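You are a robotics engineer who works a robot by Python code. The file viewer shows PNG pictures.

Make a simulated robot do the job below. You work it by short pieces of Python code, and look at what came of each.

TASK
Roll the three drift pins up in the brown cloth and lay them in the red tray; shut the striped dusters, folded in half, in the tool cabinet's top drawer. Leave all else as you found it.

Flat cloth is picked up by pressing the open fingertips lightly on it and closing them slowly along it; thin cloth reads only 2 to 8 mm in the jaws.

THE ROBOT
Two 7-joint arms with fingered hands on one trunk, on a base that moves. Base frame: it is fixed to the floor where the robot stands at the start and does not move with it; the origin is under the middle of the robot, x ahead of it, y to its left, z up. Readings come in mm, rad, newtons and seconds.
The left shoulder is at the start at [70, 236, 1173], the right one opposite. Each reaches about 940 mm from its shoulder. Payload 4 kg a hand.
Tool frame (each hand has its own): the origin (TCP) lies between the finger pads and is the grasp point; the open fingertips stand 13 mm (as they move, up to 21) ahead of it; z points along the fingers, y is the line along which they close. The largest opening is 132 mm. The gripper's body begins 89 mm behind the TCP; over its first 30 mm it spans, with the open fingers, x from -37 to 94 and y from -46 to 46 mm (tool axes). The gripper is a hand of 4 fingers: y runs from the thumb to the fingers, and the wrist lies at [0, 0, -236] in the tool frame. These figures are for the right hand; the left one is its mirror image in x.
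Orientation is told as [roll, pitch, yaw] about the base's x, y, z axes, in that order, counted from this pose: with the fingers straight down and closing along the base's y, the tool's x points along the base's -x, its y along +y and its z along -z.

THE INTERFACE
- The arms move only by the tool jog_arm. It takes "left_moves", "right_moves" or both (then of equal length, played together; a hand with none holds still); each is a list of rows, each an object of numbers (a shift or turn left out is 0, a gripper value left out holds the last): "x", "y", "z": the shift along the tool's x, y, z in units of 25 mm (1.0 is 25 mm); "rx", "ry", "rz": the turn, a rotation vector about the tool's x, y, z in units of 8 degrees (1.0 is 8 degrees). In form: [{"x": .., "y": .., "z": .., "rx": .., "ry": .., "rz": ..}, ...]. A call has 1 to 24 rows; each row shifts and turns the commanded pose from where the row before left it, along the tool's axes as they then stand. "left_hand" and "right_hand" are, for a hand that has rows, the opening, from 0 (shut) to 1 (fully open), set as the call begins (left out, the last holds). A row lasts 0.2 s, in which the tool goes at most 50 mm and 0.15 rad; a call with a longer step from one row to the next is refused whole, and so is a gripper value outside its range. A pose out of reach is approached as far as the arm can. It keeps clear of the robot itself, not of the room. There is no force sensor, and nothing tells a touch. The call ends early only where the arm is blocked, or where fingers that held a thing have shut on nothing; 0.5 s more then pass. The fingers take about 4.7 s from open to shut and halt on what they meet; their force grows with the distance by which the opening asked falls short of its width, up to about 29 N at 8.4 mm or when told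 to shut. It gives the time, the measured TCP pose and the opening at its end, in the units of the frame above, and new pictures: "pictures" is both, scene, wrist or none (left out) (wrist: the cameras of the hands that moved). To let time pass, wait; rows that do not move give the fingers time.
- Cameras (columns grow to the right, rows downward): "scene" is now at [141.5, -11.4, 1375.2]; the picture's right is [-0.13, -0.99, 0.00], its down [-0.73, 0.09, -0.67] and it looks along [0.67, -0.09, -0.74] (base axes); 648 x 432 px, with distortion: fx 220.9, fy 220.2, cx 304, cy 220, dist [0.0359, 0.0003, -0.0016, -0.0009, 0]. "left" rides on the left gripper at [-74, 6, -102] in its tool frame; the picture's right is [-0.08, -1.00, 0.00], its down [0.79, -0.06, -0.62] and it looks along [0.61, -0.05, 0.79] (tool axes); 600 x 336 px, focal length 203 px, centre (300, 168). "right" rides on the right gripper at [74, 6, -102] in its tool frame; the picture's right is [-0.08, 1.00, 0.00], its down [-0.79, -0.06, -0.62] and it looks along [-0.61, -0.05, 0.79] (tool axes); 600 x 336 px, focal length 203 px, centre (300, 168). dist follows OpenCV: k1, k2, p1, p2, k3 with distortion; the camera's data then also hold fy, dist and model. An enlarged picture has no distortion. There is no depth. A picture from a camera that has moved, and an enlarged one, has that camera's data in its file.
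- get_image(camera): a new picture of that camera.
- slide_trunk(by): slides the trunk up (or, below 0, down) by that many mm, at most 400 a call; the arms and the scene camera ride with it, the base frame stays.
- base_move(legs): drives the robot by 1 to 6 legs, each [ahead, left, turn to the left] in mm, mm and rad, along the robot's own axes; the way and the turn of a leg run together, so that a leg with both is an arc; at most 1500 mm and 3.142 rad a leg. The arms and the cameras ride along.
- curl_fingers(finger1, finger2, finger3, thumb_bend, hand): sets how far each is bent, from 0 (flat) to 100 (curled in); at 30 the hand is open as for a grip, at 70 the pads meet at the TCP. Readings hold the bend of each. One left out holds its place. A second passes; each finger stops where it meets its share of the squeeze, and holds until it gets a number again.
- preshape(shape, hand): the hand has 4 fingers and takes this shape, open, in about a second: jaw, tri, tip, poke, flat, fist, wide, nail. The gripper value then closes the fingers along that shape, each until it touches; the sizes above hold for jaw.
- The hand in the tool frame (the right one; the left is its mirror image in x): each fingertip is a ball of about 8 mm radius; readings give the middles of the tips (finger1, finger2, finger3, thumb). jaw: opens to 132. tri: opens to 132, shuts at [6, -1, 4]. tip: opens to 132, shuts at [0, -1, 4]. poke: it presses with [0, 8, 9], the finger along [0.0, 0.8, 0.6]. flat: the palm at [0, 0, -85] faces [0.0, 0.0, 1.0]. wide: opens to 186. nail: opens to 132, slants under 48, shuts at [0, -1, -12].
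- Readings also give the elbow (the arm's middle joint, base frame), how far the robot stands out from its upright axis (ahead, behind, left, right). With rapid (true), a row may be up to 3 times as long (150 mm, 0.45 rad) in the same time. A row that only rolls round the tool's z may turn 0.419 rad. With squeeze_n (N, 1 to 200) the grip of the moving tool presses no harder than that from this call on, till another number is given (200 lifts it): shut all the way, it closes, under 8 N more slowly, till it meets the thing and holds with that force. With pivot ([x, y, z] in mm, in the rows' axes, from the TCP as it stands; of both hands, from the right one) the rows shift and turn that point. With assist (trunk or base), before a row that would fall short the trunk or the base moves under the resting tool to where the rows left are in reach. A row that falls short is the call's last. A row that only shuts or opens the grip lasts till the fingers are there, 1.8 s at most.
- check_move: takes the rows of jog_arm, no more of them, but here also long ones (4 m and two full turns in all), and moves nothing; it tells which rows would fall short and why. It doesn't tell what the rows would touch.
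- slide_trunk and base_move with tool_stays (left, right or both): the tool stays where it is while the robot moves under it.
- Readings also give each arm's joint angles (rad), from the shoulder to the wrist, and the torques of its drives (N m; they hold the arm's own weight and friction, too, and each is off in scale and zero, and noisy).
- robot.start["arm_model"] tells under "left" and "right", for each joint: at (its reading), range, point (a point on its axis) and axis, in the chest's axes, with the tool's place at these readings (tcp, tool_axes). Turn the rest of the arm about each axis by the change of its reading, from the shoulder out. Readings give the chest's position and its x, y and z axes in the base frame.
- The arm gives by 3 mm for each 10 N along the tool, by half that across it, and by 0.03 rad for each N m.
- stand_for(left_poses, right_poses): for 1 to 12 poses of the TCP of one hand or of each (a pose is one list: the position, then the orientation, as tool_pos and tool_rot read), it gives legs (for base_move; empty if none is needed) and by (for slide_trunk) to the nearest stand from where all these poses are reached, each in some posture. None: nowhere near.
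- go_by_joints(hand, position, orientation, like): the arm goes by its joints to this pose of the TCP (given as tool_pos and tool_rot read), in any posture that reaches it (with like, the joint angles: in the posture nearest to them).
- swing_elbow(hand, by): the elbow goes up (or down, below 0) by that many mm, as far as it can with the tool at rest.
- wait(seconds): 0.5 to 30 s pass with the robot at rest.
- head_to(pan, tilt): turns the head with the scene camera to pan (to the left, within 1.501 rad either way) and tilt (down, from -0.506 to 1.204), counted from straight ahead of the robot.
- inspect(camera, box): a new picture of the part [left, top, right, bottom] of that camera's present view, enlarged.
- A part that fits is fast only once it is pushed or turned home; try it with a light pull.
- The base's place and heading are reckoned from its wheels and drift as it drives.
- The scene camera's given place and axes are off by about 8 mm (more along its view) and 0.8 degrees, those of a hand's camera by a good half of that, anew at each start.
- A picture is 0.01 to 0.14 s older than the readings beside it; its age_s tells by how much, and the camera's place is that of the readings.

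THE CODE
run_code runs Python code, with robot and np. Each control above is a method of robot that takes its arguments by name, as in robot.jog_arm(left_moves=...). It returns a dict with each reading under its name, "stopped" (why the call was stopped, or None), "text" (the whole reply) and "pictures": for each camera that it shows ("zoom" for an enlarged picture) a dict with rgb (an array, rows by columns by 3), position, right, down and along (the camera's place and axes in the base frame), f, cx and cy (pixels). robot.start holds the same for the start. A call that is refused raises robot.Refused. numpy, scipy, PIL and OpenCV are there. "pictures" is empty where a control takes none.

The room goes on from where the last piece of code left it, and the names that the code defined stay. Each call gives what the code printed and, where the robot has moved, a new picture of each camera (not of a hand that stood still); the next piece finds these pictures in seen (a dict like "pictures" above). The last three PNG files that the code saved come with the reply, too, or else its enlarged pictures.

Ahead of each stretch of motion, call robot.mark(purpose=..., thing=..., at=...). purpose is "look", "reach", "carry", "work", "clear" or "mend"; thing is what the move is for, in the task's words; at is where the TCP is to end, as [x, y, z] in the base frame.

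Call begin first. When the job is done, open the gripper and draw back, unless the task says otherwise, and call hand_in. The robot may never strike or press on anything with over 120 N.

Request:
begin()

```text
The code runs in /workdir/runs/start0.
time_s: 0.0
left_tool_pos: [630.1, 221.9, 1086.4]
left_tool_rot: [-0.009, 0.0, -0.002]
left_opening: 131.9
left_shape: jaw
left_bend: [30.0, 30.0, 30.0, 30.0]
left_fingertips: [[-23.1, 73.5, 5.1], [0.4, 73.9, 5.3], [22.2, 74.6, 4.5], [0.0, -75.6, 4.0]]
left_joint angles: [2.316, 0.272, -2.374, 1.18, -1.368, 0.862, -2.442]
left_joint torques: [30.83, -0.29, 4.96, -2.79, 0.08, -0.02, -0.11]
left_elbow: [335.2, 308.1, 1388.2]
right_tool_pos: [580.9, -284.0, 1039.6]
right_tool_rot: [0.005, 0.005, -0.002]
right_opening: 131.9
right_shape: jaw
right_bend: [30.0, 30.0, 30.0, 30.0]
right_fingertips: [[23.1, 73.8, 4.4], [0.7, 73.9, 4.8], [-22.7, 74.2, 5.7], [0.3, -74.9, 4.1]]
right_joint angles: [-0.881, 2.545, 0.976, 1.473, -1.468, 0.572, 0.737]
right_joint torques: [24.15, 3.76, 5.88, -4.12, -0.14, -0.18, -0.23]
right_elbow: [314.0, -409.0, 1352.0]
trunk travel left (down, up): [-652.0, 288.0]
robot x, y, heading: [-1.7, 1.2, -0.001]
stands out: [730.0, 290.0, 390.0, 490.0]
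chest position: [4.8, -0.5, 1172.8]
chest axes: [[1.0, 0.0, -0.0041], [0.0, 1.0, 0.0004], [0.0041, -0.0004, 1.0]]
head pan, tilt: [-0.126, 0.827]
at 0 s; pictures: scene, right, left
```

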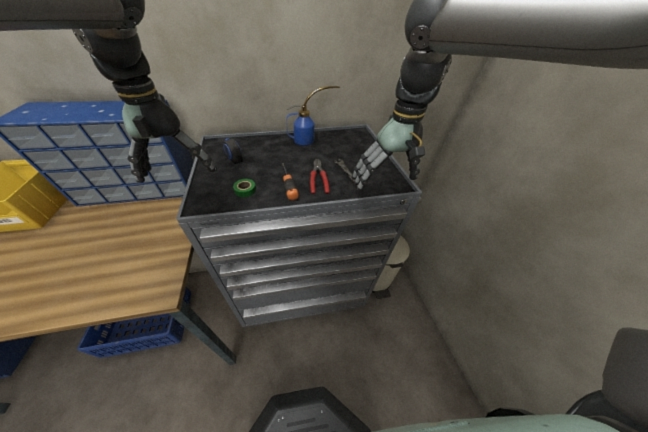

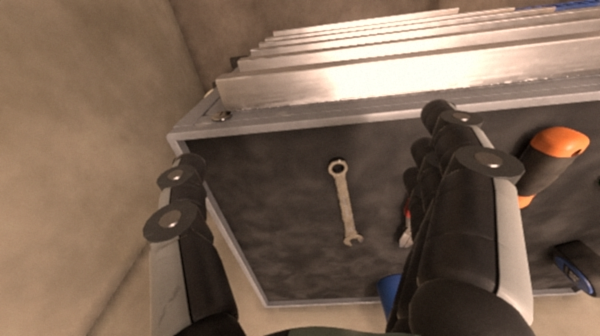

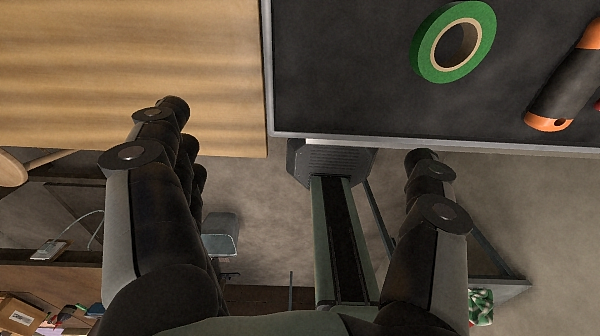

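```python
print(robot.start.keys())
print(robot.start['arm_model'])
robot.mark(purpose="look", thing="workbench with cloths", at=robot.start['left_tool_pos'])
r=robot.head_to(pan=0.9,tilt=0.7)
print(r['text'])
print({k:v for k,v in r['pictures']['scene'].items() if k!='rgb'})
```

```text
dict_keys(['stopped', 'text', 'time_s', 'left_tool_pos', 'left_tool_rot', 'left_opening', 'left_shape', 'left_bend', 'left_fingertips', 'left_joint angles', 'left_joint torques', 'left_elbow', 'right_tool_pos', 'right_tool_rot', 'right_opening', 'right_shape', 'right_bend', 'right_fingertips', 'right_joint angles', 'right_joint torques', 'right_elbow', 'trunk travel left (down, up)', 'robot x, y, heading', 'stands out', 'chest position', 'chest axes', 'head pan, tilt', 'pictures', 'arm_model'])
{'left': {'at': [2.31675, 0.27245, -2.37417, 1.18054, -1.36816, 0.86289, -2.44154], 'range': [[-1.15192, 2.96706], [-0.40143, 2.56563], [-2.56563, 2.56563], [0.03491, 2.51327], [-1.46608, 1.46608], [-2.00713, 2.00713], [-3.00197, 3.00197]], 'point': [[65.2, 162.7, 0.5], [65.2, 236.0, 0.5], [138.6, 264.0, 68.9], [329.6, 308.5, 216.0], [580.2, 179.7, 206.4], [619.1, 224.9, 155.3], [619.6, 224.4, 100.3]], 'axis': [[0.0, -1.0, 0.0004], [-0.6817, 0.0003, 0.7316], [-0.7046, -0.2694, -0.6565], [0.3316, 0.6929, -0.6403], [-0.413, -0.5036, -0.7589], [-0.7641, 0.6449, -0.0121], [-0.0084, 0.0088, 0.9999]], 'slides': [False, False, False, False, False, False, False], 'tcp': [621.1, 222.8, -81.0], 'tool_axes': [[-1.0, 0.001, -0.0085], [0.0011, 1.0, -0.0088], [0.0084, -0.0088, -0.9999]]}, 'right': {'at': [-0.88104, 2.54434, 0.97512, 1.47306, -1.468, 0.5716, 0.73601], 'range': [[-1.15192, 2.96706], [-0.40143, 2.56563], [-2.56563, 2.56563], [0.03491, 2.51327], [-1.46608, 1.46608], [-2.00713, 2.00713], [-3.00197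, 3.00197]], 'point': [[65.2, -161.8, 0.6], [65.2, -235.1, 0.6], [131.4, -293.7, 55.8], [308.4, -408.9, 180.2], [543.3, -253.1, 174.3], [572.0, -284.3, 108.2], [572.1, -284.0, 53.2]], 'axis': [[0.0, -1.0, 0.0004], [-0.6396, 0.0003, 0.7687], [0.6356, -0.5622, 0.529], [-0.2869, 0.4642, 0.838], [0.5626, -0.6264, 0.5396], [0.7418, 0.6706, 0.0049], [0.0025, 0.0045, -1.0]], 'slides': [False, False, False, False, False, False, False], 'tcp': [572.6, -283.2, -128.1], 'tool_axes': [[-1.0, 0.001, -0.0025], [0.001, 1.0, 0.0045], [0.0025, 0.0045, -1.0]]}}
time_s: 1.7
left_tool_pos: [630.2, 222.0, 1086.2]
left_tool_rot: [-0.007, 0.0, -0.002]
left_opening: 131.9
left_shape: jaw
left_bend: [30.0, 30.0, 30.0, 30.0]
left_fingertips: [[-23.1, 73.5, 5.1], [0.4, 73.9, 5.3], [22.2, 74.6, 4.5], [0.0, -75.6, 4.0]]
left_joint angles: [2.316, 0.271, -2.375, 1.178, -1.368, 0.864, -2.443]
left_joint torques: [30.62, 0.62, 5.52, -2.98, 0.07, -0.06, -0.12]
left_elbow: [336.0, 307.9, 1387.1]
right_tool_pos: [581.2, -284.3, 1039.7]
right_tool_rot: [0.005, 0.007, -0.002]
right_opening: 131.9
right_shape: jaw
right_bend: [30.0, 30.0, 30.0, 30.0]
right_fingertips: [[23.1, 73.8, 4.4], [0.7, 73.9, 4.8], [-22.7, 74.2, 5.7], [0.3, -74.9, 4.1]]
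right_joint angles: [-0.881, 2.546, 0.974, 1.47, -1.47, 0.574, 0.733]
right_joint torques: [24.5, 3.87, 5.91, -4.07, -0.16, -0.16, -0.19]
right_elbow: [314.0, -409.0, 1352.0]
trunk travel left (down, up): [-652.0, 288.0]
robot x, y, heading: [-1.7, 1.2, -0.001]
stands out: [730.0, 290.0, 390.0, 490.0]
chest position: [4.9, -0.5, 1172.8]
chest axes: [[1.0, 0.0, -0.0041], [0.0, 1.0, 0.0004], [0.0041, -0.0004, 1.0]]
head pan, tilt: [0.901, 0.7]
{'position': array([ 113.5,   72.4, 1386.7]), 'right': array([ 0.7835, -0.6214, -0.0035]), 'down': array([-0.4034, -0.5043, -0.7635]), 'along': array([ 0.4727,  0.5996, -0.6458]), 'f': 220.9, 'cx': 304.0, 'cy': 220.0, 'fy': 220.2, 'dist': array([ 0.0359,  0.0003, -0.0016, -0.0009,  0.    ]), 'model': 'radial', 'age_s': 0.092}
at 2 s; pictures: scene
```

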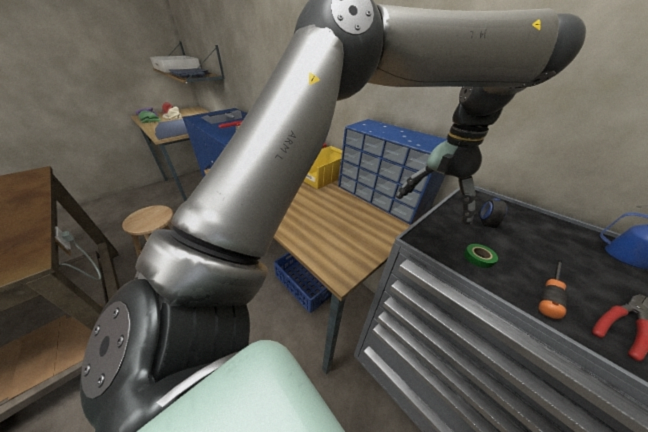

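```python
r=robot.inspect(camera='scene',box=[110,30,290,190])
print({k:v for k,v in r['pictures']['zoom'].items() if k!='rgb'})
r=robot.inspect(camera='scene',box=[0,140,240,432])
```

```text
{'position': array([ 113.5,   72.4, 1386.7]), 'right': array([ 0.7835, -0.6214, -0.0035]), 'down': array([-0.4034, -0.5043, -0.7635]), 'along': array([ 0.4727,  0.5996, -0.6458]), 'f': 617.4, 'cx': 606.0, 'cy': 517.3, 'age_s': 0.092}
at 2 s; pictures: 004_zoom.png, 005_zoom.png
```

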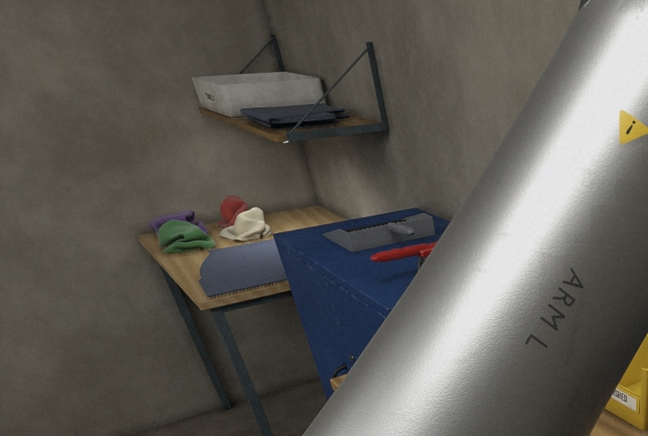

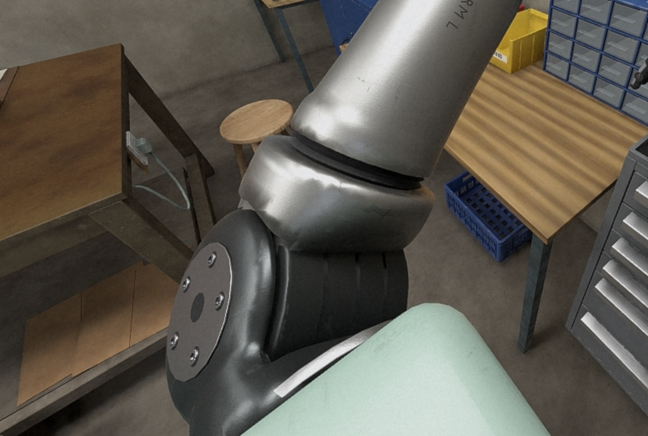

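```python
import cv2, json
from PIL import Image
from scipy.spatial.transform import Rotation as Rot
np.set_printoptions(precision=3,suppress=True,linewidth=160)
def ray(p,u,v):
    if 'dist' in p and p['dist'] is not None:
        K=np.array([[p['f'],0,p['cx']],[0,p.get('fy',p['f']),p['cy']],[0,0,1]])
        xy=cv2.undistortPoints(np.array([[[u,v]]],float),K,np.array(p['dist'],float))[0,0]
    else:
        xy=((u-p['cx'])/p['f'],(v-p['cy'])/p.get('fy',p['f']))
    d=np.array(p['right'])*xy[0]+np.array(p['down'])*xy[1]+np.array(p['along'])
    return np.array(p['position'],float),d/np.linalg.norm(d)
def onz(p,u,v,z):
    o,d=ray(p,u,v); return o+d*(z-o[2])/d[2]
def proj(p,P):
    d=np.array(P,float)-p['position']
    x,y,z=d@p['right'],d@p['down'],d@p['along']
    x/=z;y/=z
    if 'dist' in p and p['dist'] is not None:
        k1,k2,p1,p2,k3=p['dist'];r2=x*x+y*y
        s=1+k1*r2+k2*r2*r2+k3*r2**3
        x,y=x*s+2*p1*x*y+p2*(r2+2*x*x),y*s+p1*(r2+2*y*y)+2*p2*x*y
    return np.array([p['cx']+p['f']*x,p['cy']+p.get('fy',p['f'])*y])
def tri(obs):
    A=np.zeros((3,3));b=np.zeros(3)
    for p,u,v in obs:
        o,d=ray(p,u,v);M=np.eye(3)-np.outer(d,d);A+=M;b+=M@o
    P=np.linalg.solve(A,b)
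    res=[np.linalg.norm(np.cross(P-ray(p,u,v)[0],ray(p,u,v)[1])) for p,u,v in obs]
    return P,np.round(res,1)
S0=robot.start['pictures']['scene'];S1=seen['scene'];L0=robot.start['pictures']['left'];R0=robot.start['pictures']['right']
print('bench corner',tri([(S0,179,310),(S1,341,298)]))
print('bench leg foot',tri([(S0,233,362),(S1,327,372)]))
print('cab corner',tri([(S0,179,219),(S1,397,238)]))
print('tape',tri([(S0,244,186),(S1,482,253),(L0,455,42)]))
print('stool',onz(S1,148,219,450),onz(S1,148,219,600))
r=robot.head_to(pan=1.5,tilt=0.75);S2=r['pictures']['scene']
```

```text
bench corner (array([382.933, 259.345, 839.409]), array([5.8, 5.8]))
bench leg foot (array([358.45 , 242.137, 349.622]), array([3., 3.]))
cab corner (array([534.754, 236.101, 991.534]), array([4.5, 4.5]))
tape (array([684.973,  90.799, 964.083]), array([13.,  1., 13.]))
stool [  13.041 1581.598  450.   ] [  29.128 1339.92   600.   ]
at 3 s; pictures: scene
```

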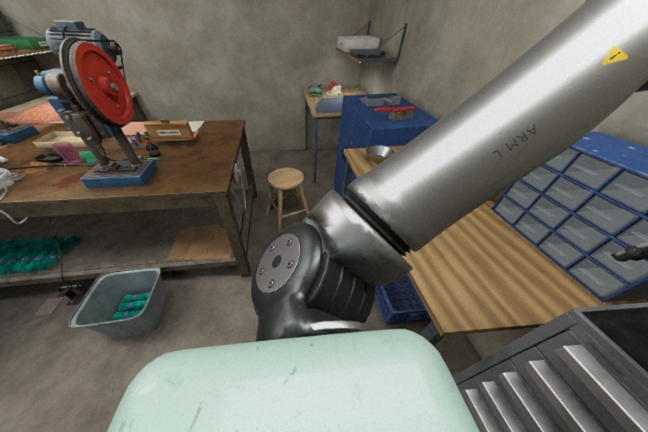

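```python
print('bench foot',onz(S0,233,362,0),onz(S1,327,372,0))
print('cab foot',onz(S0,245,326,0),onz(S0,368,304,0),onz(S1,356,366,0))
print('stool feet',onz(S2,280,228,0),onz(S2,307,216,0),onz(S2,268,215,0))
print('table foot',onz(S2,246,275,0),onz(S2,255,197,0))
print('tub',onz(S2,150,330,0),onz(S2,165,300,0),onz(S2,100,338,0))
for z in (700,750,800,850,900):
  print(z,'bench corner',onz(S0,179,310,z),onz(S1,341,298,z),onz(S2,441,334,z),'far',onz(S2,344,149,z),'table',onz(S2,229,191,z))
for z in (900,950,1000):
  print(z,'cab',onz(S0,179,219,z),onz(S1,397,238,z),onz(S0,421,192,z),onz(L0,268,137,z),onz(R0,168,135,z))
print(tri([(S0,179,219),(S1,397,238),(L0,268,137),(S2,577,309)]),tri([(S0,421,192),(R0,168,135)]))
print(tri([(S0,179,310),(S1,341,298),(L0,267,157),(S2,441,334)]))
r=robot.inspect(camera='scene',box=[300,80,480,220])
```

```text
bench foot [428.533 326.939   0.   ] [444.927 300.894   0.   ]
cab foot [598.901 275.692   0.   ] [ 632.084 -475.732    0.   ] [586.514 224.066   0.   ]
stool feet [ -55.766 1478.774    0.   ] [ 194.749 1618.822    0.   ] [-169.262 1660.641    0.   ]
table foot [-296.22  1015.866    0.   ] [-315.349 1951.645    0.   ]
tub [-809.071  683.721    0.   ] [-796.439  868.181    0.   ] [-1066.635   665.766     0.   ]
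700 bench corner [438.326 325.494 700.   ] [459.198 310.677 700.   ] [469.048 308.787 700.   ] far [ 436.018 1508.735  700.   ] table [-264.04  1070.977  700.   ]
750 bench corner [416.345 300.546 750.   ] [434.027 293.327 750.   ] [439.229 292.737 750.   ] far [ 408.62  1404.738  750.   ] table [-240.129  999.064  750.   ]
800 bench corner [394.365 275.599 800.   ] [408.856 275.978 800.   ] [409.41  276.687 800.   ] far [ 381.222 1300.741  800.   ] table [-216.218  927.151  800.   ]
850 bench corner [372.384 250.651 850.   ] [383.685 258.628 850.   ] [379.591 260.637 850.   ] far [ 353.824 1196.744  850.   ] table [-192.307  855.239  850.   ]
900 bench corner [350.403 225.703 900.   ] [358.514 241.279 900.   ] [349.772 244.587 900.   ] far [ 326.426 1092.747  900.   ] table [-168.396  783.326  900.   ]
900 cab [620.91  291.312 900.   ] [640.261 276.93  900.   ] [ 646.403 -460.15   900.   ] [538.241 264.994 900.   ] [ 624.494 -463.426  900.   ]
950 cab [570.467 259.461 950.   ] [586.145 255.918 950.   ] [ 593.278 -412.933  950.   ] [567.005 258.68  950.   ] [ 600.406 -425.175  950.   ]
1000 cab [ 520.024  227.61  1000.   ] [ 532.03   234.906 1000.   ] [ 540.153 -365.716 1000.   ] [ 595.77   252.366 1000.   ] [ 576.318 -386.925 1000.   ]
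(array([572.659, 254.596, 960.767]), array([9.4, 3.7, 2.8, 7.6])) (array([ 605.417, -428.06 ,  939.684]), array([4.1, 4.1]))
(array([413.199, 283.033, 782.726]), array([10.7,  4.2,  1.5,  5.8]))
at 3 s; pictures: 008_zoom.png
```

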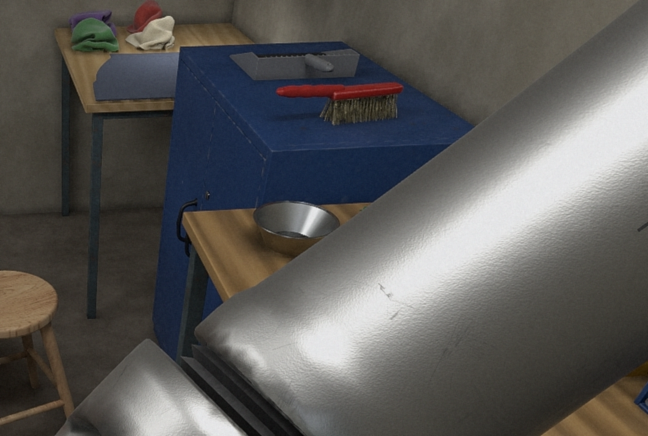

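```python
r=robot.inspect(camera='scene',box=[0,20,220,200])
r=robot.inspect(camera='scene',box=[0,190,260,350])
r=robot.inspect(camera='left',box=[0,150,330,336])
```

```text
at 3 s; pictures: 009_zoom.png, 010_zoom.png, 011_zoom.png
```

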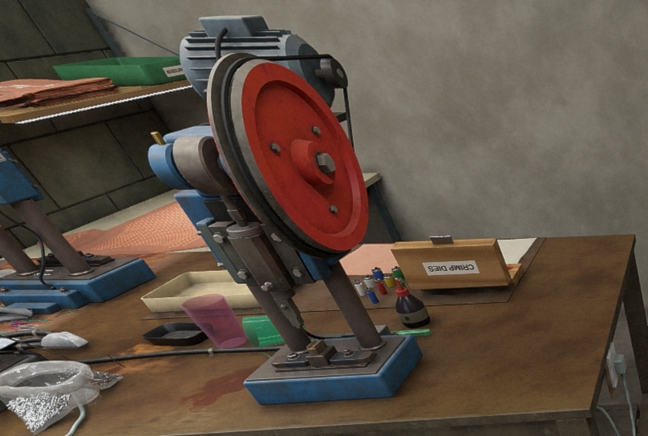

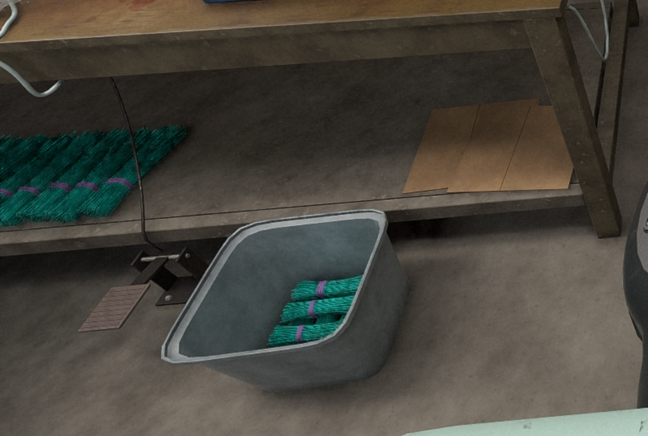

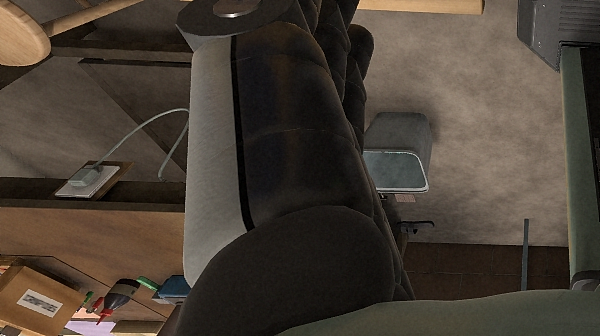

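```python
r=robot.head_to(pan=-1.5,tilt=0.6);S3=r['pictures']['scene']
```

```text
at 6 s; pictures: scene
```

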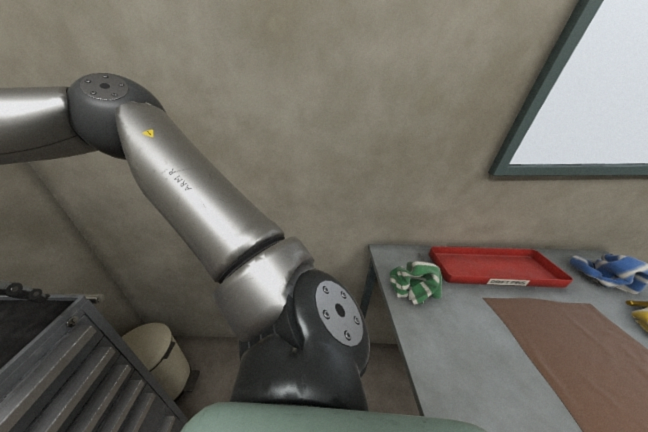

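```python
print({k:v for k,v in S3.items() if k!='rgb'})
r=robot.inspect(camera='scene',box=[360,220,648,412]);Z3=r['pictures']['zoom']
for z in (700,750,800,850,900):
  print(z,'corner',onz(S3,369,245,z),'edge',onz(S3,422,415,z),'tray',onz(S3,445,283,z),onz(S3,570,287,z),'cloth',onz(S3,483,298,z),onz(S3,580,430,z),'green',onz(S3,417,285,z),'blue',onz(S3,610,275,z))
print('wall foot',onz(S3,200,337,0),onz(S3,380,343,0))
```

```text
{'position': array([  62.7,  -97.4, 1396.4]), 'right': array([-0.998, -0.071,  0.004]), 'down': array([-0.043,  0.563, -0.825]), 'along': array([ 0.057, -0.824, -0.565]), 'f': 220.9, 'cx': 304.0, 'cy': 220.0, 'fy': 220.2, 'dist': array([ 0.036,  0.   , -0.002, -0.001,  0.   ]), 'model': 'radial', 'age_s': 0.086}
700 corner [-193.067 -924.938  700.   ] edge [-209.9   -303.854  700.   ] tray [-448.265 -718.555  700.   ] [-896.42  -741.325  700.   ] cloth [-552.062 -659.875  700.   ] [-552.701 -315.004  700.   ] green [-337.051 -699.266  700.   ] blue [-1096.228  -818.654   700.   ]
750 corner [-174.704 -865.523  750.   ] edge [-190.328 -289.031  750.   ] tray [-411.579 -673.957  750.   ] [-827.557 -695.093  750.   ] cloth [-507.923 -619.49   750.   ] [-508.517 -299.381  750.   ] green [-308.35  -656.053  750.   ] blue [-1013.02  -766.87   750.  ]
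800 corner [-156.34  -806.108  800.   ] edge [-170.756 -274.208  800.   ] tray [-374.893 -629.36   800.   ] [-758.695 -648.86   800.   ] cloth [-463.784 -579.106  800.   ] [-464.332 -283.757  800.   ] green [-279.648 -612.84   800.   ] blue [-929.811 -715.085  800.   ]
850 corner [-137.977 -746.692  850.   ] edge [-151.184 -259.386  850.   ] tray [-338.207 -584.762  850.   ] [-689.832 -602.628  850.   ] cloth [-419.646 -538.721  850.   ] [-420.148 -268.134  850.   ] green [-250.947 -569.628  850.   ] blue [-846.603 -663.301  850.   ]
900 corner [-119.613 -687.277  900.   ] edge [-131.612 -244.563  900.   ] tray [-301.52  -540.165  900.   ] [-620.969 -556.395  900.   ] cloth [-375.507 -498.337  900.   ] [-375.963 -252.51   900.   ] green [-222.246 -526.415  900.   ] blue [-763.394 -611.516  900.   ]
wall foot [ 755.316 -791.171    0.   ] [-357.706 -833.271    0.   ]
at 6 s; pictures: 014_zoom.png
```

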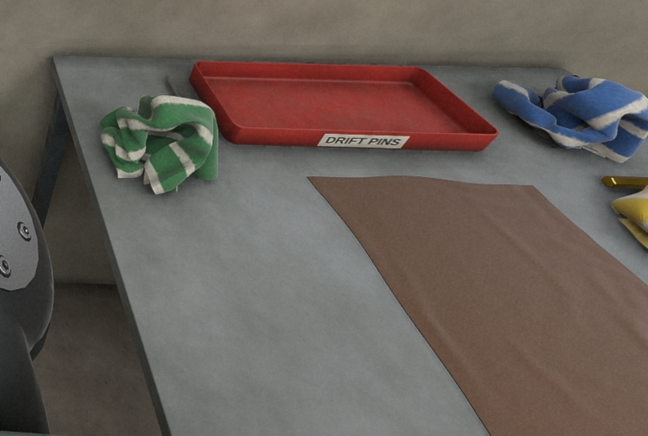

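```python
r=robot.inspect(camera='left',box=[270,130,600,336]);Z4=r['pictures']['zoom']
print({k:v for k,v in Z4.items() if k!='rgb'})
```

```text
{'position': array([ 704.7,  228.5, 1188.7]), 'right': array([ 0.077, -0.997,  0.008]), 'down': array([-0.784, -0.055,  0.619]), 'along': array([-0.616, -0.054, -0.786]), 'f': 330.7, 'cx': 110.7, 'cy': 62.0, 'age_s': 0.097}
at 6 s; pictures: 015_zoom.png
```

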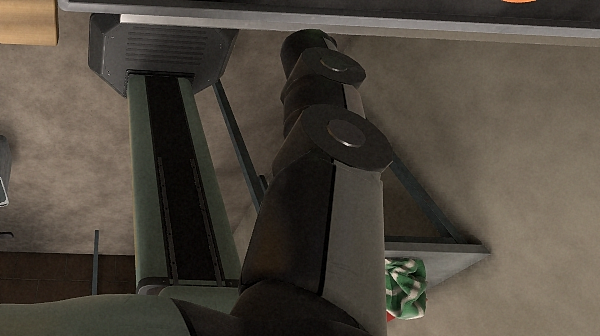

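```python
print('corner',tri([(Z4,491,253),(Z3,51,56)]))
print('green',tri([(Z4,402,287),(Z3,160,140)]))
print('front foot',onz(Z4,214,78,0),'back foot',onz(Z4,385,158,0))
print('other leg',onz(Z4,97,231,0))
for z in (750,780,800): print(onz(Z4,263,176,z),onz(Z4,385,238,z))
print('robot base',onz(Z4,90,65,200),onz(Z4,237,35,200),onz(Z4,120,95,200),onz(Z4,205,95,200))
print('base front',onz(S0,272,397,200),onz(S0,325,387,200),onz(S0,250,430,200),onz(S0,372,430,200))
```

```text
corner (array([-138.584, -807.359,  822.685]), array([18.1, 18.1]))
green (array([-231.157, -584.835,  875.953]), array([20.4, 20.4]))
front foot [-289.805 -352.318    0.   ] back foot [ -842.504 -1550.471     0.   ]
other leg [-1875.053   125.297     0.   ]
[  48.191 -181.982  750.   ] [-241.239 -659.498  750.   ]
[  93.085 -153.912  780.   ] [-176.552 -598.774  780.   ]
[ 123.015 -135.198  800.   ] [-133.428 -558.29   800.   ]
robot base [-90.857 238.648 200.   ] [  84.095 -282.074  200.   ] [-240.978  109.038  200.   ] [-216.73  -242.439  200.   ]
base front [242.582 107.341 200.   ] [ 246.213 -114.558  200.   ] [158.579 191.605 200.   ] [ 100.44 -266.65  200.  ]
at 6 s; pictures: none, as the robot has not moved
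```

```python
def legs_for(way,start):
    # way: list of world (x,y,heading); constant-twist legs
    x,y,h=start;legs=[]
    for X,Y,H in way:
        c,s=np.cos(h),np.sin(h)
        d=np.array([c*(X-x)+s*(Y-y),-s*(X-x)+c*(Y-y)]);th=H-h
        V=np.eye(2) if abs(th)<1e-6 else np.array([[np.sin(th),-(1-np.cos(th))],[1-np.cos(th),np.sin(th)]])/th
        a=np.linalg.solve(V,d);legs.append([float(a[0]),float(a[1]),float(th)]);x,y,h=X,Y,H
    return legs
legs=legs_for([(-200,200,-0.5),(-610,130,-np.pi/2)],r0 if False else (-1.7,1.2,-0.001));print(legs)
robot.mark(purpose="reach",thing="brown cloth and drift pins on the table",at=[-388,-500,1086])
r=robot.base_move(legs=legs);print(r['text'])
r=robot.head_to(pan=0,tilt=0.85);S4=r['pictures']['scene'];ST=r
```

```text
[[-243.91374026021882, 144.93797077098887, -0.499], [-156.3331855999789, -407.5325167395317, -1.0707963267948966]]
time_s: 11.2
left_tool_pos: [-411.4, -511.7, 1086.6]
left_tool_rot: [-0.007, 0.0, -1.609]
left_opening: 131.9
left_shape: jaw
left_bend: [30.0, 30.0, 30.0, 30.0]
left_fingertips: [[-23.1, 73.5, 5.1], [0.4, 73.9, 5.3], [22.2, 74.6, 4.5], [0.0, -75.6, 4.0]]
left_joint angles: [2.316, 0.271, -2.375, 1.18, -1.368, 0.864, -2.443]
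left_joint torques: [30.52, 0.12, 5.38, -3.33, 0.1, -0.01, -0.1]
left_elbow: [-313.7, -221.0, 1387.0]
right_tool_pos: [-915.0, -444.3, 1039.6]
right_tool_rot: [0.007, 0.007, -1.607]
right_opening: 131.9
right_shape: jaw
right_bend: [30.0, 30.0, 30.0, 30.0]
right_fingertips: [[23.1, 73.8, 4.4], [0.7, 73.9, 4.8], [-22.7, 74.2, 5.7], [0.3, -74.9, 4.1]]
right_joint angles: [-0.881, 2.545, 0.974, 1.471, -1.47, 0.572, 0.735]
right_joint torques: [24.35, 3.88, 5.73, -4.3, -0.09, -0.11, -0.2]
right_elbow: [-1029.9, -173.0, 1351.7]
trunk travel left (down, up): [-652.0, 288.0]
robot x, y, heading: [-611.2, 125.4, -1.606]
stands out: [730.0, 290.0, 390.0, 490.0]
chest position: [-610.8, 121.2, 1172.6]
chest axes: [[-0.0363, -0.9993, -0.0039], [0.9993, -0.0363, 0.0011], [-0.0013, -0.0039, 1.0]]
head pan, tilt: [-1.499, 0.599]
cut short: leg 2
at 13 s; pictures: scene, right, left
```

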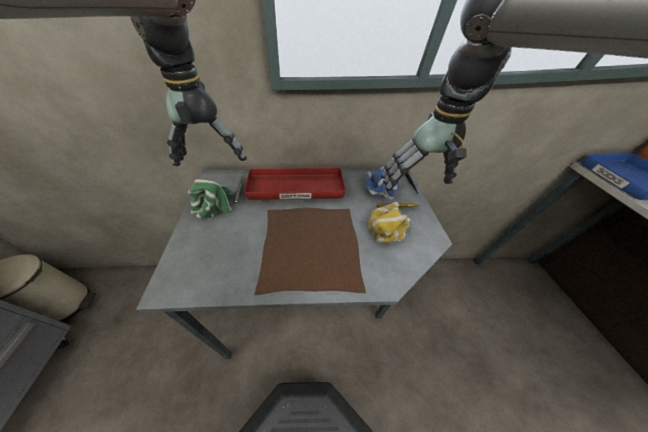

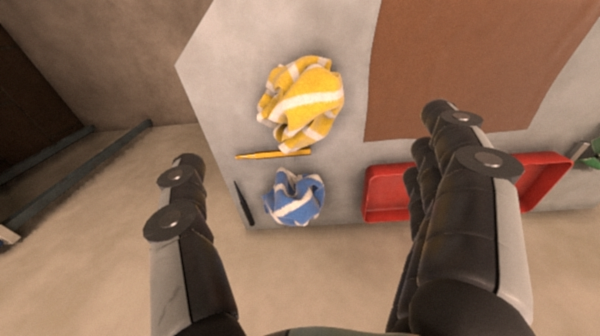

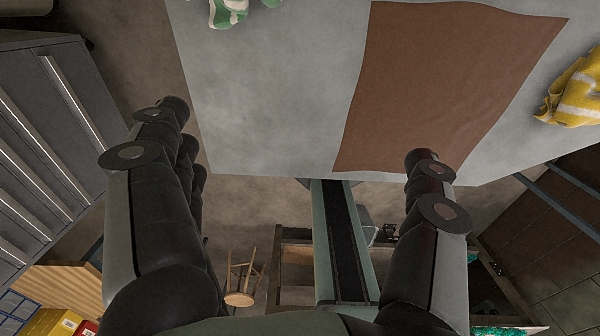

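```python
L4=seen['left'];R4=seen['right']
Z5=robot.inspect(camera='scene',box=[170,150,300,240])['pictures']['zoom']
Z6=robot.inspect(camera='scene',box=[335,150,465,250])['pictures']['zoom']
Z7=robot.inspect(camera='right',box=[170,40,400,240])['pictures']['zoom']
```

```text
at 13 s; pictures: 019_zoom.png, 020_zoom.png, 021_zoom.png
```

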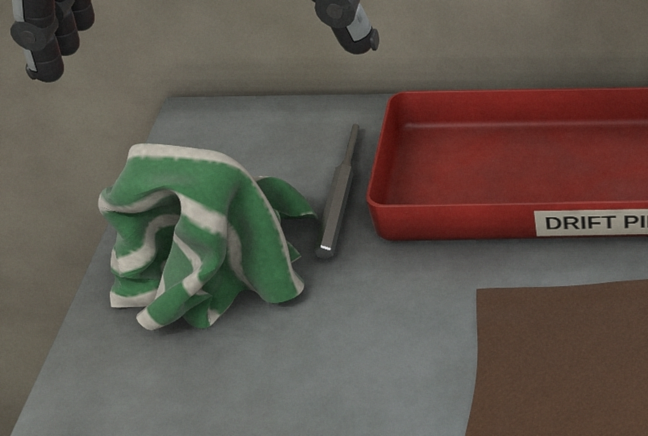

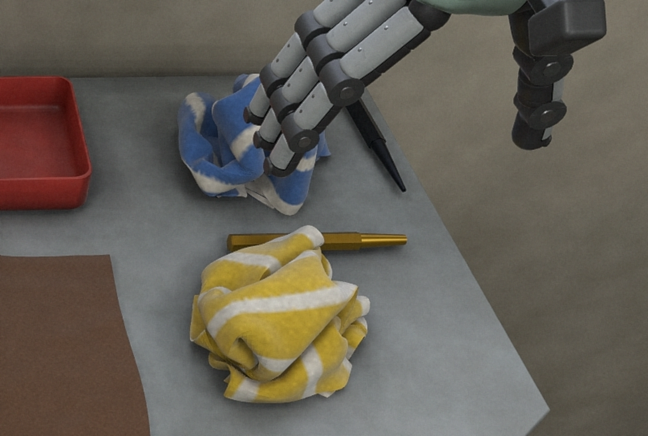

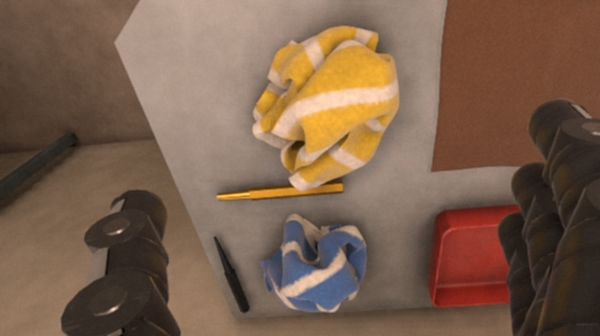

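```python
print(r.get('stopped'))
Z8=robot.inspect(camera='scene',box=[230,160,410,310])['pictures']['zoom']
Z9=robot.inspect(camera='right',box=[340,90,600,240])['pictures']['zoom']
Z10=robot.inspect(camera='left',box=[200,0,580,200])['pictures']['zoom']
print('brass tip',tri([(Z6,407,240),(Z7,217,197)]))
print('black tip',tri([(Z6,404,190),(Z7,216,237)]))
print('tab corner',tri([(Z6,549,410),(Z7,115,42)]))
print('cloth fr',tri([(Z6,110,255),(Z7,431,171),(L4,569,19)]))
print('tab fl',tri([(S4,138,309),(L4,214,175)]))
```

```text
None
brass tip (array([-1086.121,  -621.013,   751.537]), array([2.7, 2.7]))
black tip (array([-1114.175,  -696.98 ,   744.367]), array([3.8, 3.8]))
tab corner (array([-1118.392,  -419.748,   766.824]), array([2.1, 2.1]))
cloth fr (array([-808.959, -582.814,  800.781]), array([15.7,  3.1, 15.4]))
tab fl (array([-199.225, -238.935,  785.279]), array([1.3, 1.3]))
at 13 s; pictures: 022_zoom.png, 023_zoom.png, 024_zoom.png
```

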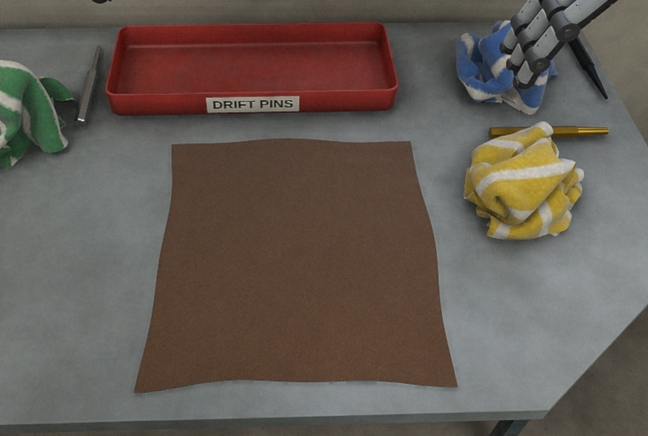

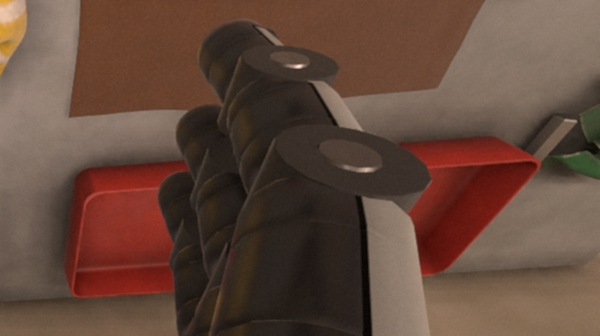

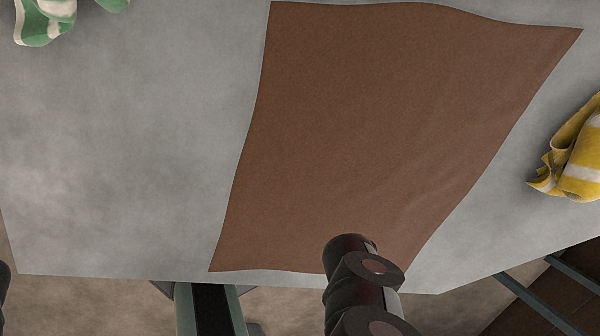

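```python
ZA=robot.inspect(camera='scene',box=[160,115,260,180])['pictures']['zoom']
ZB=robot.inspect(camera='scene',box=[372,135,472,200])['pictures']['zoom']
def toolR(rot):
    return Rot.from_euler('xyz',rot).as_matrix()@np.diag([-1.,1,-1])
def tips(st,h):
    R=toolR(st[h+'_tool_rot']);return np.array(st[h+'_tool_pos'])+np.array(st[h+'_fingertips'])@R.T
for h,Z in (('left',ZA),('right',ZB)):
    print(h,[proj(Z,t).round(0) for t in tips(ST,h)])
print([proj(L4,t).round(0) for t in tips(ST,'left')])
print([proj(R4,t).round(0) for t in tips(ST,'right')])
```

```text
left [array([159., 185.]), array([136., 219.]), array([112., 249.]), array([538., 212.])]
right [array([134., 306.]), array([117., 269.]), array([100., 233.]), array([519., 269.])]
[array([172., 113.]), array([183., 149.]), array([190., 176.]), array([415., 164.])]
[array([430., 114.]), array([418., 148.]), array([409., 175.]), array([185., 164.])]
at 13 s; pictures: 025_zoom.png, 026_zoom.png
```

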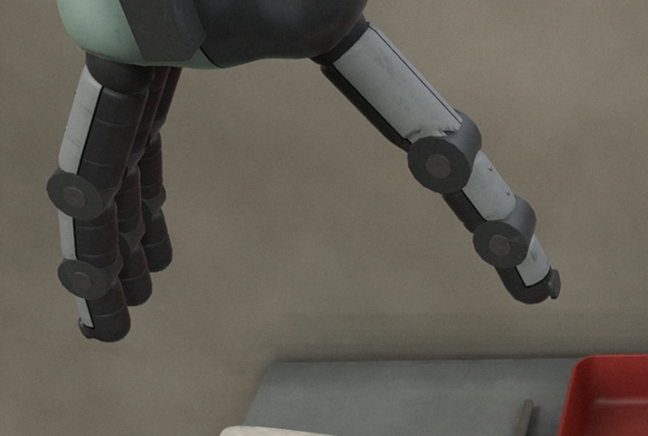

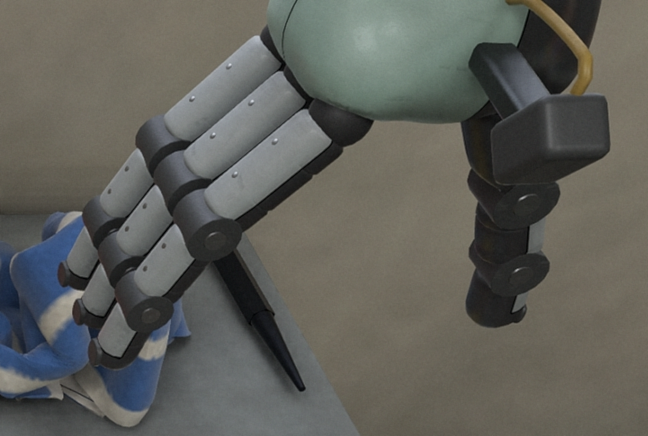

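```python
from scipy.optimize import least_squares
CAL={'scene':np.zeros(6),'left':np.zeros(6),'right':np.zeros(6)}
def fix(p,cam,c=None):
    c=CAL[cam] if c is None else c
    M=np.array([p['right'],p['down'],p['along']],float).T
    U,_,Vt=np.linalg.svd(M);M=U@Vt
    q=dict(p);q['position']=np.array(p['position'],float)+M@c[:3]
    M2=M@Rot.from_rotvec(c[3:]).as_matrix()
    q['right'],q['down'],q['along']=M2.T
    return q
OBS=[] # cam,pic,u,v,name,sigma(px)
KNOWN={} # name -> (pos, sigma)
PLANE={} # name -> height above table
def ob(cam,p,u,v,n,s=1.5): OBS.append((cam,p,u,v,n,s))
for n,l in {'A':[('scene',Z8,172,144),('right',Z9,438,89),('left',Z10,271,1),('scene',Z5,477,289)],
 'B':[('scene',Z8,411,141),('right',Z9,70,116),('left',Z10,583,29),('scene',Z6,110,255),('right',Z7,431,171)],
 'C':[('scene',Z8,135,393),('left',Z10,208,271)],
 'E':[('scene',S4,138,309),('left',Z10,19,274)],
 'F':[('scene',Z8,547,411),('left',Z10,437,294)],
 'G':[('scene',Z6,549,410),('right',Z7,115,42)],
 'brasstip':[('scene',Z6,407,240),('right',Z7,217,197)],
 'blacktip':[('scene',Z6,404,190),('right',Z7,216,237),('scene',ZB,302,389)]}.items():
    for o in l: ob(*o,n)
    PLANE[n]={'brasstip':6,'blacktip':5}.get(n,0.5)
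tl,tr=tips(ST,'left'),tips(ST,'right')
for i,(u,v) in enumerate([(152,251),(131,285),(108,319),(530,282)]): ob('scene',ZA,u,v,'tl%d'%i,3);KNOWN['tl%d'%i]=(tl[i],'L0')
for i,(u,v) in enumerate([(114,345),(96,308),(80,272),(493,303)]): ob('scene',ZB,u,v,'tr%d'%i,3);KNOWN['tr%d'%i]=(tr[i],'R0')
def BA(verbose=True,H0=780):
    names=sorted({o[4] for o in OBS if o[4] not in KNOWN});groups=sorted({g for _,g in KNOWN.values()})
    x0=[np.zeros(18),[H0]]
    for n in names:
        o=[o for o in OBS if o[4]==n][0];x0.append(onz(o[1],o[2],o[3],H0))
    x0.append(np.zeros(3*len(groups)))
    x0=np.concatenate(x0)
    def un(x):
        C={k:x[6*i:6*i+6]*np.array([1,1,1,.01,.01,.01]) for i,k in enumerate(('scene','left','right'))}
        P={n:x[19+3*i:22+3*i] for i,n in enumerate(names)}
        g=x[19+3*len(names):].reshape(-1,3)
        for n,(p,gr) in KNOWN.items(): P[n]=p+g[groups.index(gr)]
        return C,x[18],P,g
    def f(x):
        C,H,P,g=un(x);res=[]
        for cam,p,u,v,n,s in OBS: res+=list((proj(fix(p,cam,C[cam]),P[n])-[u,v])/s)
        for n,h in PLANE.items(): res.append((P[n][2]-H-h)/1.0)
        res+=list(C['scene']/[7,7,10,.014,.014,.014])
        for k in ('left','right'): res+=list(C[k]/[4,4,5,.009,.009,.009])
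        res+=list(g.ravel()/2.5)
        return np.array(res)
    s=least_squares(f,x0);C,H,P,g=un(s.x)
    if verbose:
        print('cost',s.cost,'H',H,'sd',np.sqrt(np.linalg.inv(s.jac.T@s.jac)[18,18]));print(C);print(g)
        for i,o in enumerate(OBS):
            e=s.fun[2*i:2*i+2]*o[5]
            if np.abs(e).max()>2.5: print(o[0],o[4],e)
        print({n:P[n].round(1) for n in names})
    return C,H,P
C,H,P=BA()
ZC=robot.inspect(camera='left',box=[130,80,250,200])['pictures']['zoom']
ZD=robot.inspect(camera='right',box=[380,85,500,205])['pictures']['zoom']
print([proj(ZC,t).round(0) for t in tl]);print([proj(ZD,t).round(0) for t in tr])
```

```text
cost 9.084913824863648 H 802.4943258891143 sd 4.350523098742966
{'scene': array([  1.548, -13.323,  -5.077,   0.008,   0.004,   0.009]), 'left': array([-1.448, -0.352,  4.903, -0.004, -0.012, -0.004]), 'right': array([-1.86 ,  0.384, -1.461, -0.003, -0.004,  0.003])}
[[-0.058  2.059 -2.73 ]
 [ 0.476 -1.853  2.05 ]]
scene tl3 [-0.814 -4.176]
{'A': array([-507. , -595.4,  803.1]), 'B': array([-809.4, -585.5,  803.4]), 'C': array([-493. , -272.9,  802.9]), 'E': array([-199.5, -255.4,  802.9]), 'F': array([-871.3, -238.5,  802.9]), 'G': array([-1103.1,  -413.4,   802.8]), 'blacktip': array([-1084.9,  -649.8,   807.5]), 'brasstip': array([-1062.7,  -586.9,   808.5])}
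[array([250.,  93.]), array([281., 192.]), array([301., 268.]), array([931., 235.])]
[array([272.,  80.]), array([239., 175.]), array([212., 253.]), array([-415.,  220.])]
at 13 s; pictures: 027_zoom.png, 028_zoom.png
```

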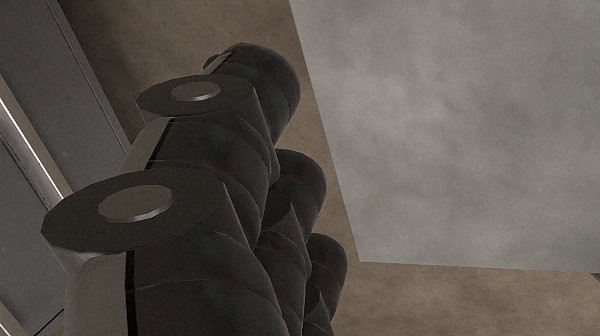

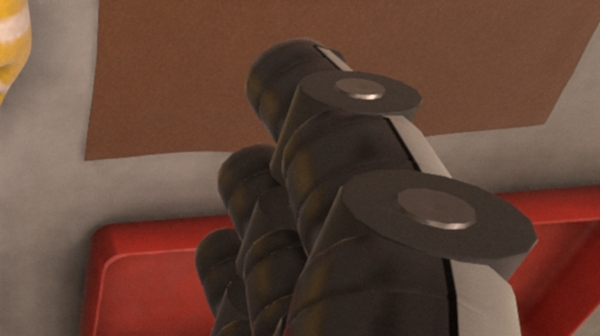

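```python
def BA(verbose=True,H0=800):
    names=sorted({o[4] for o in OBS if o[4] not in KNOWN});groups=sorted({g for _,g in KNOWN.values() if g})
    x0=[np.zeros(18),[H0]]
    for n in names:
        o=[o for o in OBS if o[4]==n][0];x0.append(onz(o[1],o[2],o[3],H0))
    x0.append(np.zeros(3*len(groups)))
    x0=np.concatenate(x0)
    def un(x):
        C={k:x[6*i:6*i+6]*np.array([1,1,1,.01,.01,.01]) for i,k in enumerate(('scene','left','right'))}
        P={n:x[19+3*i:22+3*i] for i,n in enumerate(names)}
        g=x[19+3*len(names):].reshape(-1,3)
        for n,(p,gr) in KNOWN.items(): P[n]=p+(g[groups.index(gr)] if gr else 0)
        return C,x[18],P,g
    def f(x):
        C,H,P,g=un(x);res=[]
        for cam,p,u,v,n,s in OBS: res+=list((proj(fix(p,cam,C[cam]),P[n])-[u,v])/s)
        for n,h in PLANE.items(): res.append((P[n][2]-H-h)/1.0)
        res+=list(C['scene']/[7,7,10,.014,.014,.014])
        for k in ('left','right'): res+=list(C[k]/[4,4,5,.009,.009,.009])
        res+=list(g.ravel()/2.5)
        return np.array(res)
    s=least_squares(f,x0);C,H,P,g=un(s.x)
    if verbose:
        print('cost',s.cost,'H',H,'sd',np.sqrt(np.linalg.inv(s.jac.T@s.jac)[18,18]));print(C);print(g)
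        for i,o in enumerate(OBS):
            e=s.fun[2*i:2*i+2]*o[5]
            if np.abs(e).max()>2*o[5]: print(o[0],o[4],e)
        print({n:P[n].round(1) for n in names})
    return C,H,P
for i,(u,v) in enumerate([(253,84),(284,185),(310,267)]): ob('left',ZC,u,v,'ll%d'%i,6);KNOWN['ll%d'%i]=(tl[i],None)
for i,(u,v) in enumerate([(295,80),(259,181),(232,262)]): ob('right',ZD,u,v,'rr%d'%i,6);KNOWN['rr%d'%i]=(tr[i],None)
C,H,P=BA();CAL.update(C)
def zoom(cam,box):
    p=robot.inspect(camera=cam,box=[int(b) for b in box])['pictures']['zoom'];p['cam']=cam;return p
ZE=zoom('scene',[212,165,272,210])
ZF=zoom('right',[220,135,330,235])
ZG=zoom('right',[540,120,600,180])
```

```text
cost 10.912174844460619 H 799.8355528063452 sd 2.6323682541407765
{'scene': array([  1.73 , -13.803,  -5.665,   0.006,   0.004,   0.009]), 'left': array([-2.184, -0.07 ,  5.395, -0.002, -0.012, -0.004]), 'right': array([-3.894, -1.639,  0.225, -0.004, -0.002,  0.004])}
[[-0.019  2.544 -3.283]
 [ 0.272 -1.139  1.409]]
{'A': array([-506.7, -595.8,  800.4]), 'B': array([-810.3, -585.8,  800.7]), 'C': array([-492.3, -272.4,  800.3]), 'E': array([-197.5, -254.4,  800.3]), 'F': array([-872.2, -237.8,  800.2]), 'G': array([-1104.6,  -413.2,   800.1]), 'blacktip': array([-1086.2,  -649.8,   804.9]), 'brasstip': array([-1064. ,  -586.9,   805.8])}
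at 13 s; pictures: 029_zoom.png, 030_zoom.png, 031_zoom.png
```

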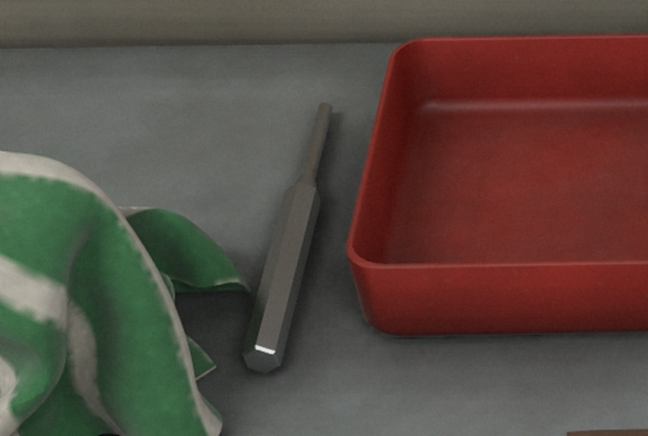

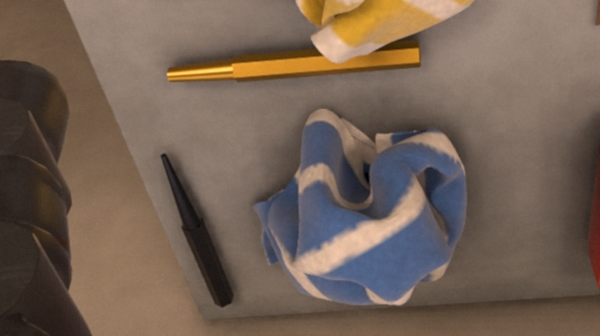

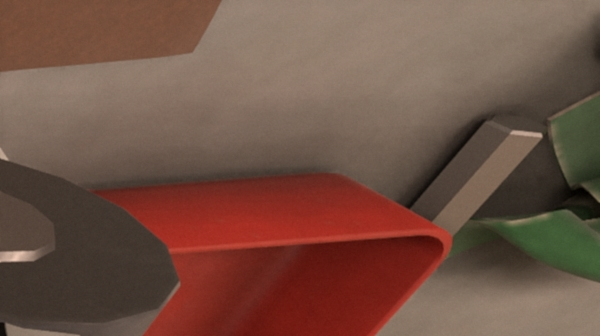

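```python
H=800.
for p_ in (S4,Z5,Z6,Z8,ZA,ZB): p_['cam']='scene'
for p_ in (R4,Z7,Z9,ZD): p_['cam']='right'
for p_ in (L4,Z10,ZC): p_['cam']='left'
F=lambda p: fix(p,p['cam'])
def at(p,u,v,z): return onz(F(p),u,v,z)
def T(*obs): return tri([(F(p),u,v) for p,u,v in obs])
print('steel butt',at(ZE,262,360,H+7),'tip',at(ZE,325,106,H+7),'shoulder',at(ZE,303,193,H+7),'w',at(ZE,243,357,H+7)-at(ZE,281,361,H+7), T((ZE,265,349),(ZG,527,133)))
print('brass butt',at(ZF,419,54,H+7),'tip',at(ZF,167,75,H+7),'sh',at(ZF,234,69,H+7),'w',at(ZF,270,54,H+7)-at(ZF,272,78,H+7), 'scene',at(Z6,229,242,H+7))
print('black butt',at(ZF,224,301,H+6),'tip',at(ZF,164,155,H+6),'sh',at(ZF,192,224,H+6),'w',at(ZF,195,258,H+6)-at(ZF,215,252,H+6))
print('tray near-left rim',T((ZE,352,258),(ZG,447,238)),'base',at(ZE,372,330,H),at(ZG,338,174,H))
for z in (830,835,840): print(z,[at(Z8,u,v,z).round(0) for u,v in [(104,93),(399,88),(386,22),(120,26)]])
print('tray base',[at(Z8,u,v,H).round(0) for u,v in [(112,114),(394,109)]])
print('cloth',[at(Z8,u,v,H).round(0) for u,v in [(172,144),(411,141),(457,387),(135,393),(290,381),(290,139)]])
print('feet',at(S4,228,356,0),at(S4,378,316,0), at(S4,510/3.6+230,305,700))
print('base',at(S4,283,383,200),at(S4,330,383,200),at(S4,283,383,300),at(S4,330,383,300))
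def ortho(p,x0,x1,y0,y1,z,s=1.0,grid=50,name=None):
    # top view as the robot facing -y sees it: right = -x, up = -y
    q=F(p);xs=np.arange(x1,x0,-1/s);ys=np.arange(y0,y1,1/s)
    X,Y=np.meshgrid(xs,ys);D=np.stack([X,Y,np.full_like(X,z)],-1)-q['position']
    w=D@q['along'];x=D@q['right']/w;y=D@q['down']/w
    if q.get('dist') is not None:
        k1,k2,p1,p2,k3=q['dist'];r2=x*x+y*y;ss=1+k1*r2+k2*r2*r2
        x,y=x*ss+2*p1*x*y+p2*(r2+2*x*x),y*ss+p1*(r2+2*y*y)+2*p2*x*y
    u=q['cx']+q['f']*x;v=q['cy']+q.get('fy',q['f'])*y;u[w<1]=-9
    im=cv2.remap(np.ascontiguousarray(p['rgb']),u.astype(np.float32),v.astype(np.float32),cv2.INTER_CUBIC)
    if grid:
        ov=im.copy()
        for gx in np.arange(np.ceil(x0/grid)*grid,x1,grid):
            c=int(round((x1-gx)*s));cv2.line(ov,(c,0),(c,im.shape[0]),(0,255,255),1)
        for gy in np.arange(np.ceil(y0/grid)*grid,y1,grid):
            c=int(round((gy-y0)*s));cv2.line(ov,(0,c),(im.shape[1],c),(0,255,255),1)
        im=cv2.addWeighted(ov,.3,im,.7,0)
        for gx in np.arange(np.ceil(x0/grid)*grid,x1,grid): cv2.putText(im,str(int(gx)),(int((x1-gx)*s)-16,10),0,.35,(255,255,0),1)
        for gy in np.arange(np.ceil(y0/grid)*grid,y1,grid): cv2.putText(im,str(int(gy)),(0,int((gy-y0)*s)+4),0,.35,(255,255,0),1)
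    if name: Image.fromarray(im).save(name)
    return im
Zall=zoom('scene',[130,140,470,330])
ortho(Zall,-1150,-150,-850,-200,H,1.1,name='map.png');
```

```text
steel butt [-386.412 -634.656  807.   ] tip [-388.78 -794.75  807.  ] shoulder [-387.727 -735.533  807.   ] w [15.157 -2.987  0.   ] (array([-388.48 , -635.601,  810.784]), array([0.8, 0.8]))
brass butt [-913.57  -589.634  807.   ] tip [-1063.895  -586.239   807.   ] sh [-1023.244  -586.864   807.   ] w [ 2.581 16.903  0.   ] scene [-911.609 -590.695  807.   ]
black butt [-1087.843  -804.512   806.   ] tip [-1086.243  -648.5     806.   ] sh [-1087.175  -714.723   806.   ] w [-16.643  -4.759   0.   ]
tray near-left rim (array([-424.421, -657.327,  836.351]), array([1.2, 1.2])) base [-424.834 -657.249  800.   ] [-427.753 -653.72   800.   ]
830 [array([-418., -665.,  830.]), array([-803., -655.,  830.]), array([-809., -801.,  830.]), array([-422., -811.,  830.])]
835 [array([-420., -659.,  835.]), array([-801., -650.,  835.]), array([-807., -794.,  835.]), array([-423., -804.,  835.])]
840 [array([-422., -653.,  840.]), array([-800., -644.,  840.]), array([-805., -787.,  840.]), array([-425., -797.,  840.])]
tray base [array([-423., -657.,  800.]), array([-799., -648.,  800.])]
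cloth [array([-507., -597.,  800.]), array([-811., -587.,  800.]), array([-795., -264.,  800.]), array([-493., -273.,  800.]), array([-638., -277.,  800.]), array([-657., -598.,  800.])]
feet [-216.872 -287.576    0.   ] [-1076.924  -452.018     0.   ] [-834.307 -267.473  700.   ]
base [-528.685 -137.044  200.   ] [-729.954 -127.659  200.   ] [-536.134 -127.307  300.   ] [-720.442 -118.714  300.   ]
at 13 s; pictures: map.png
```

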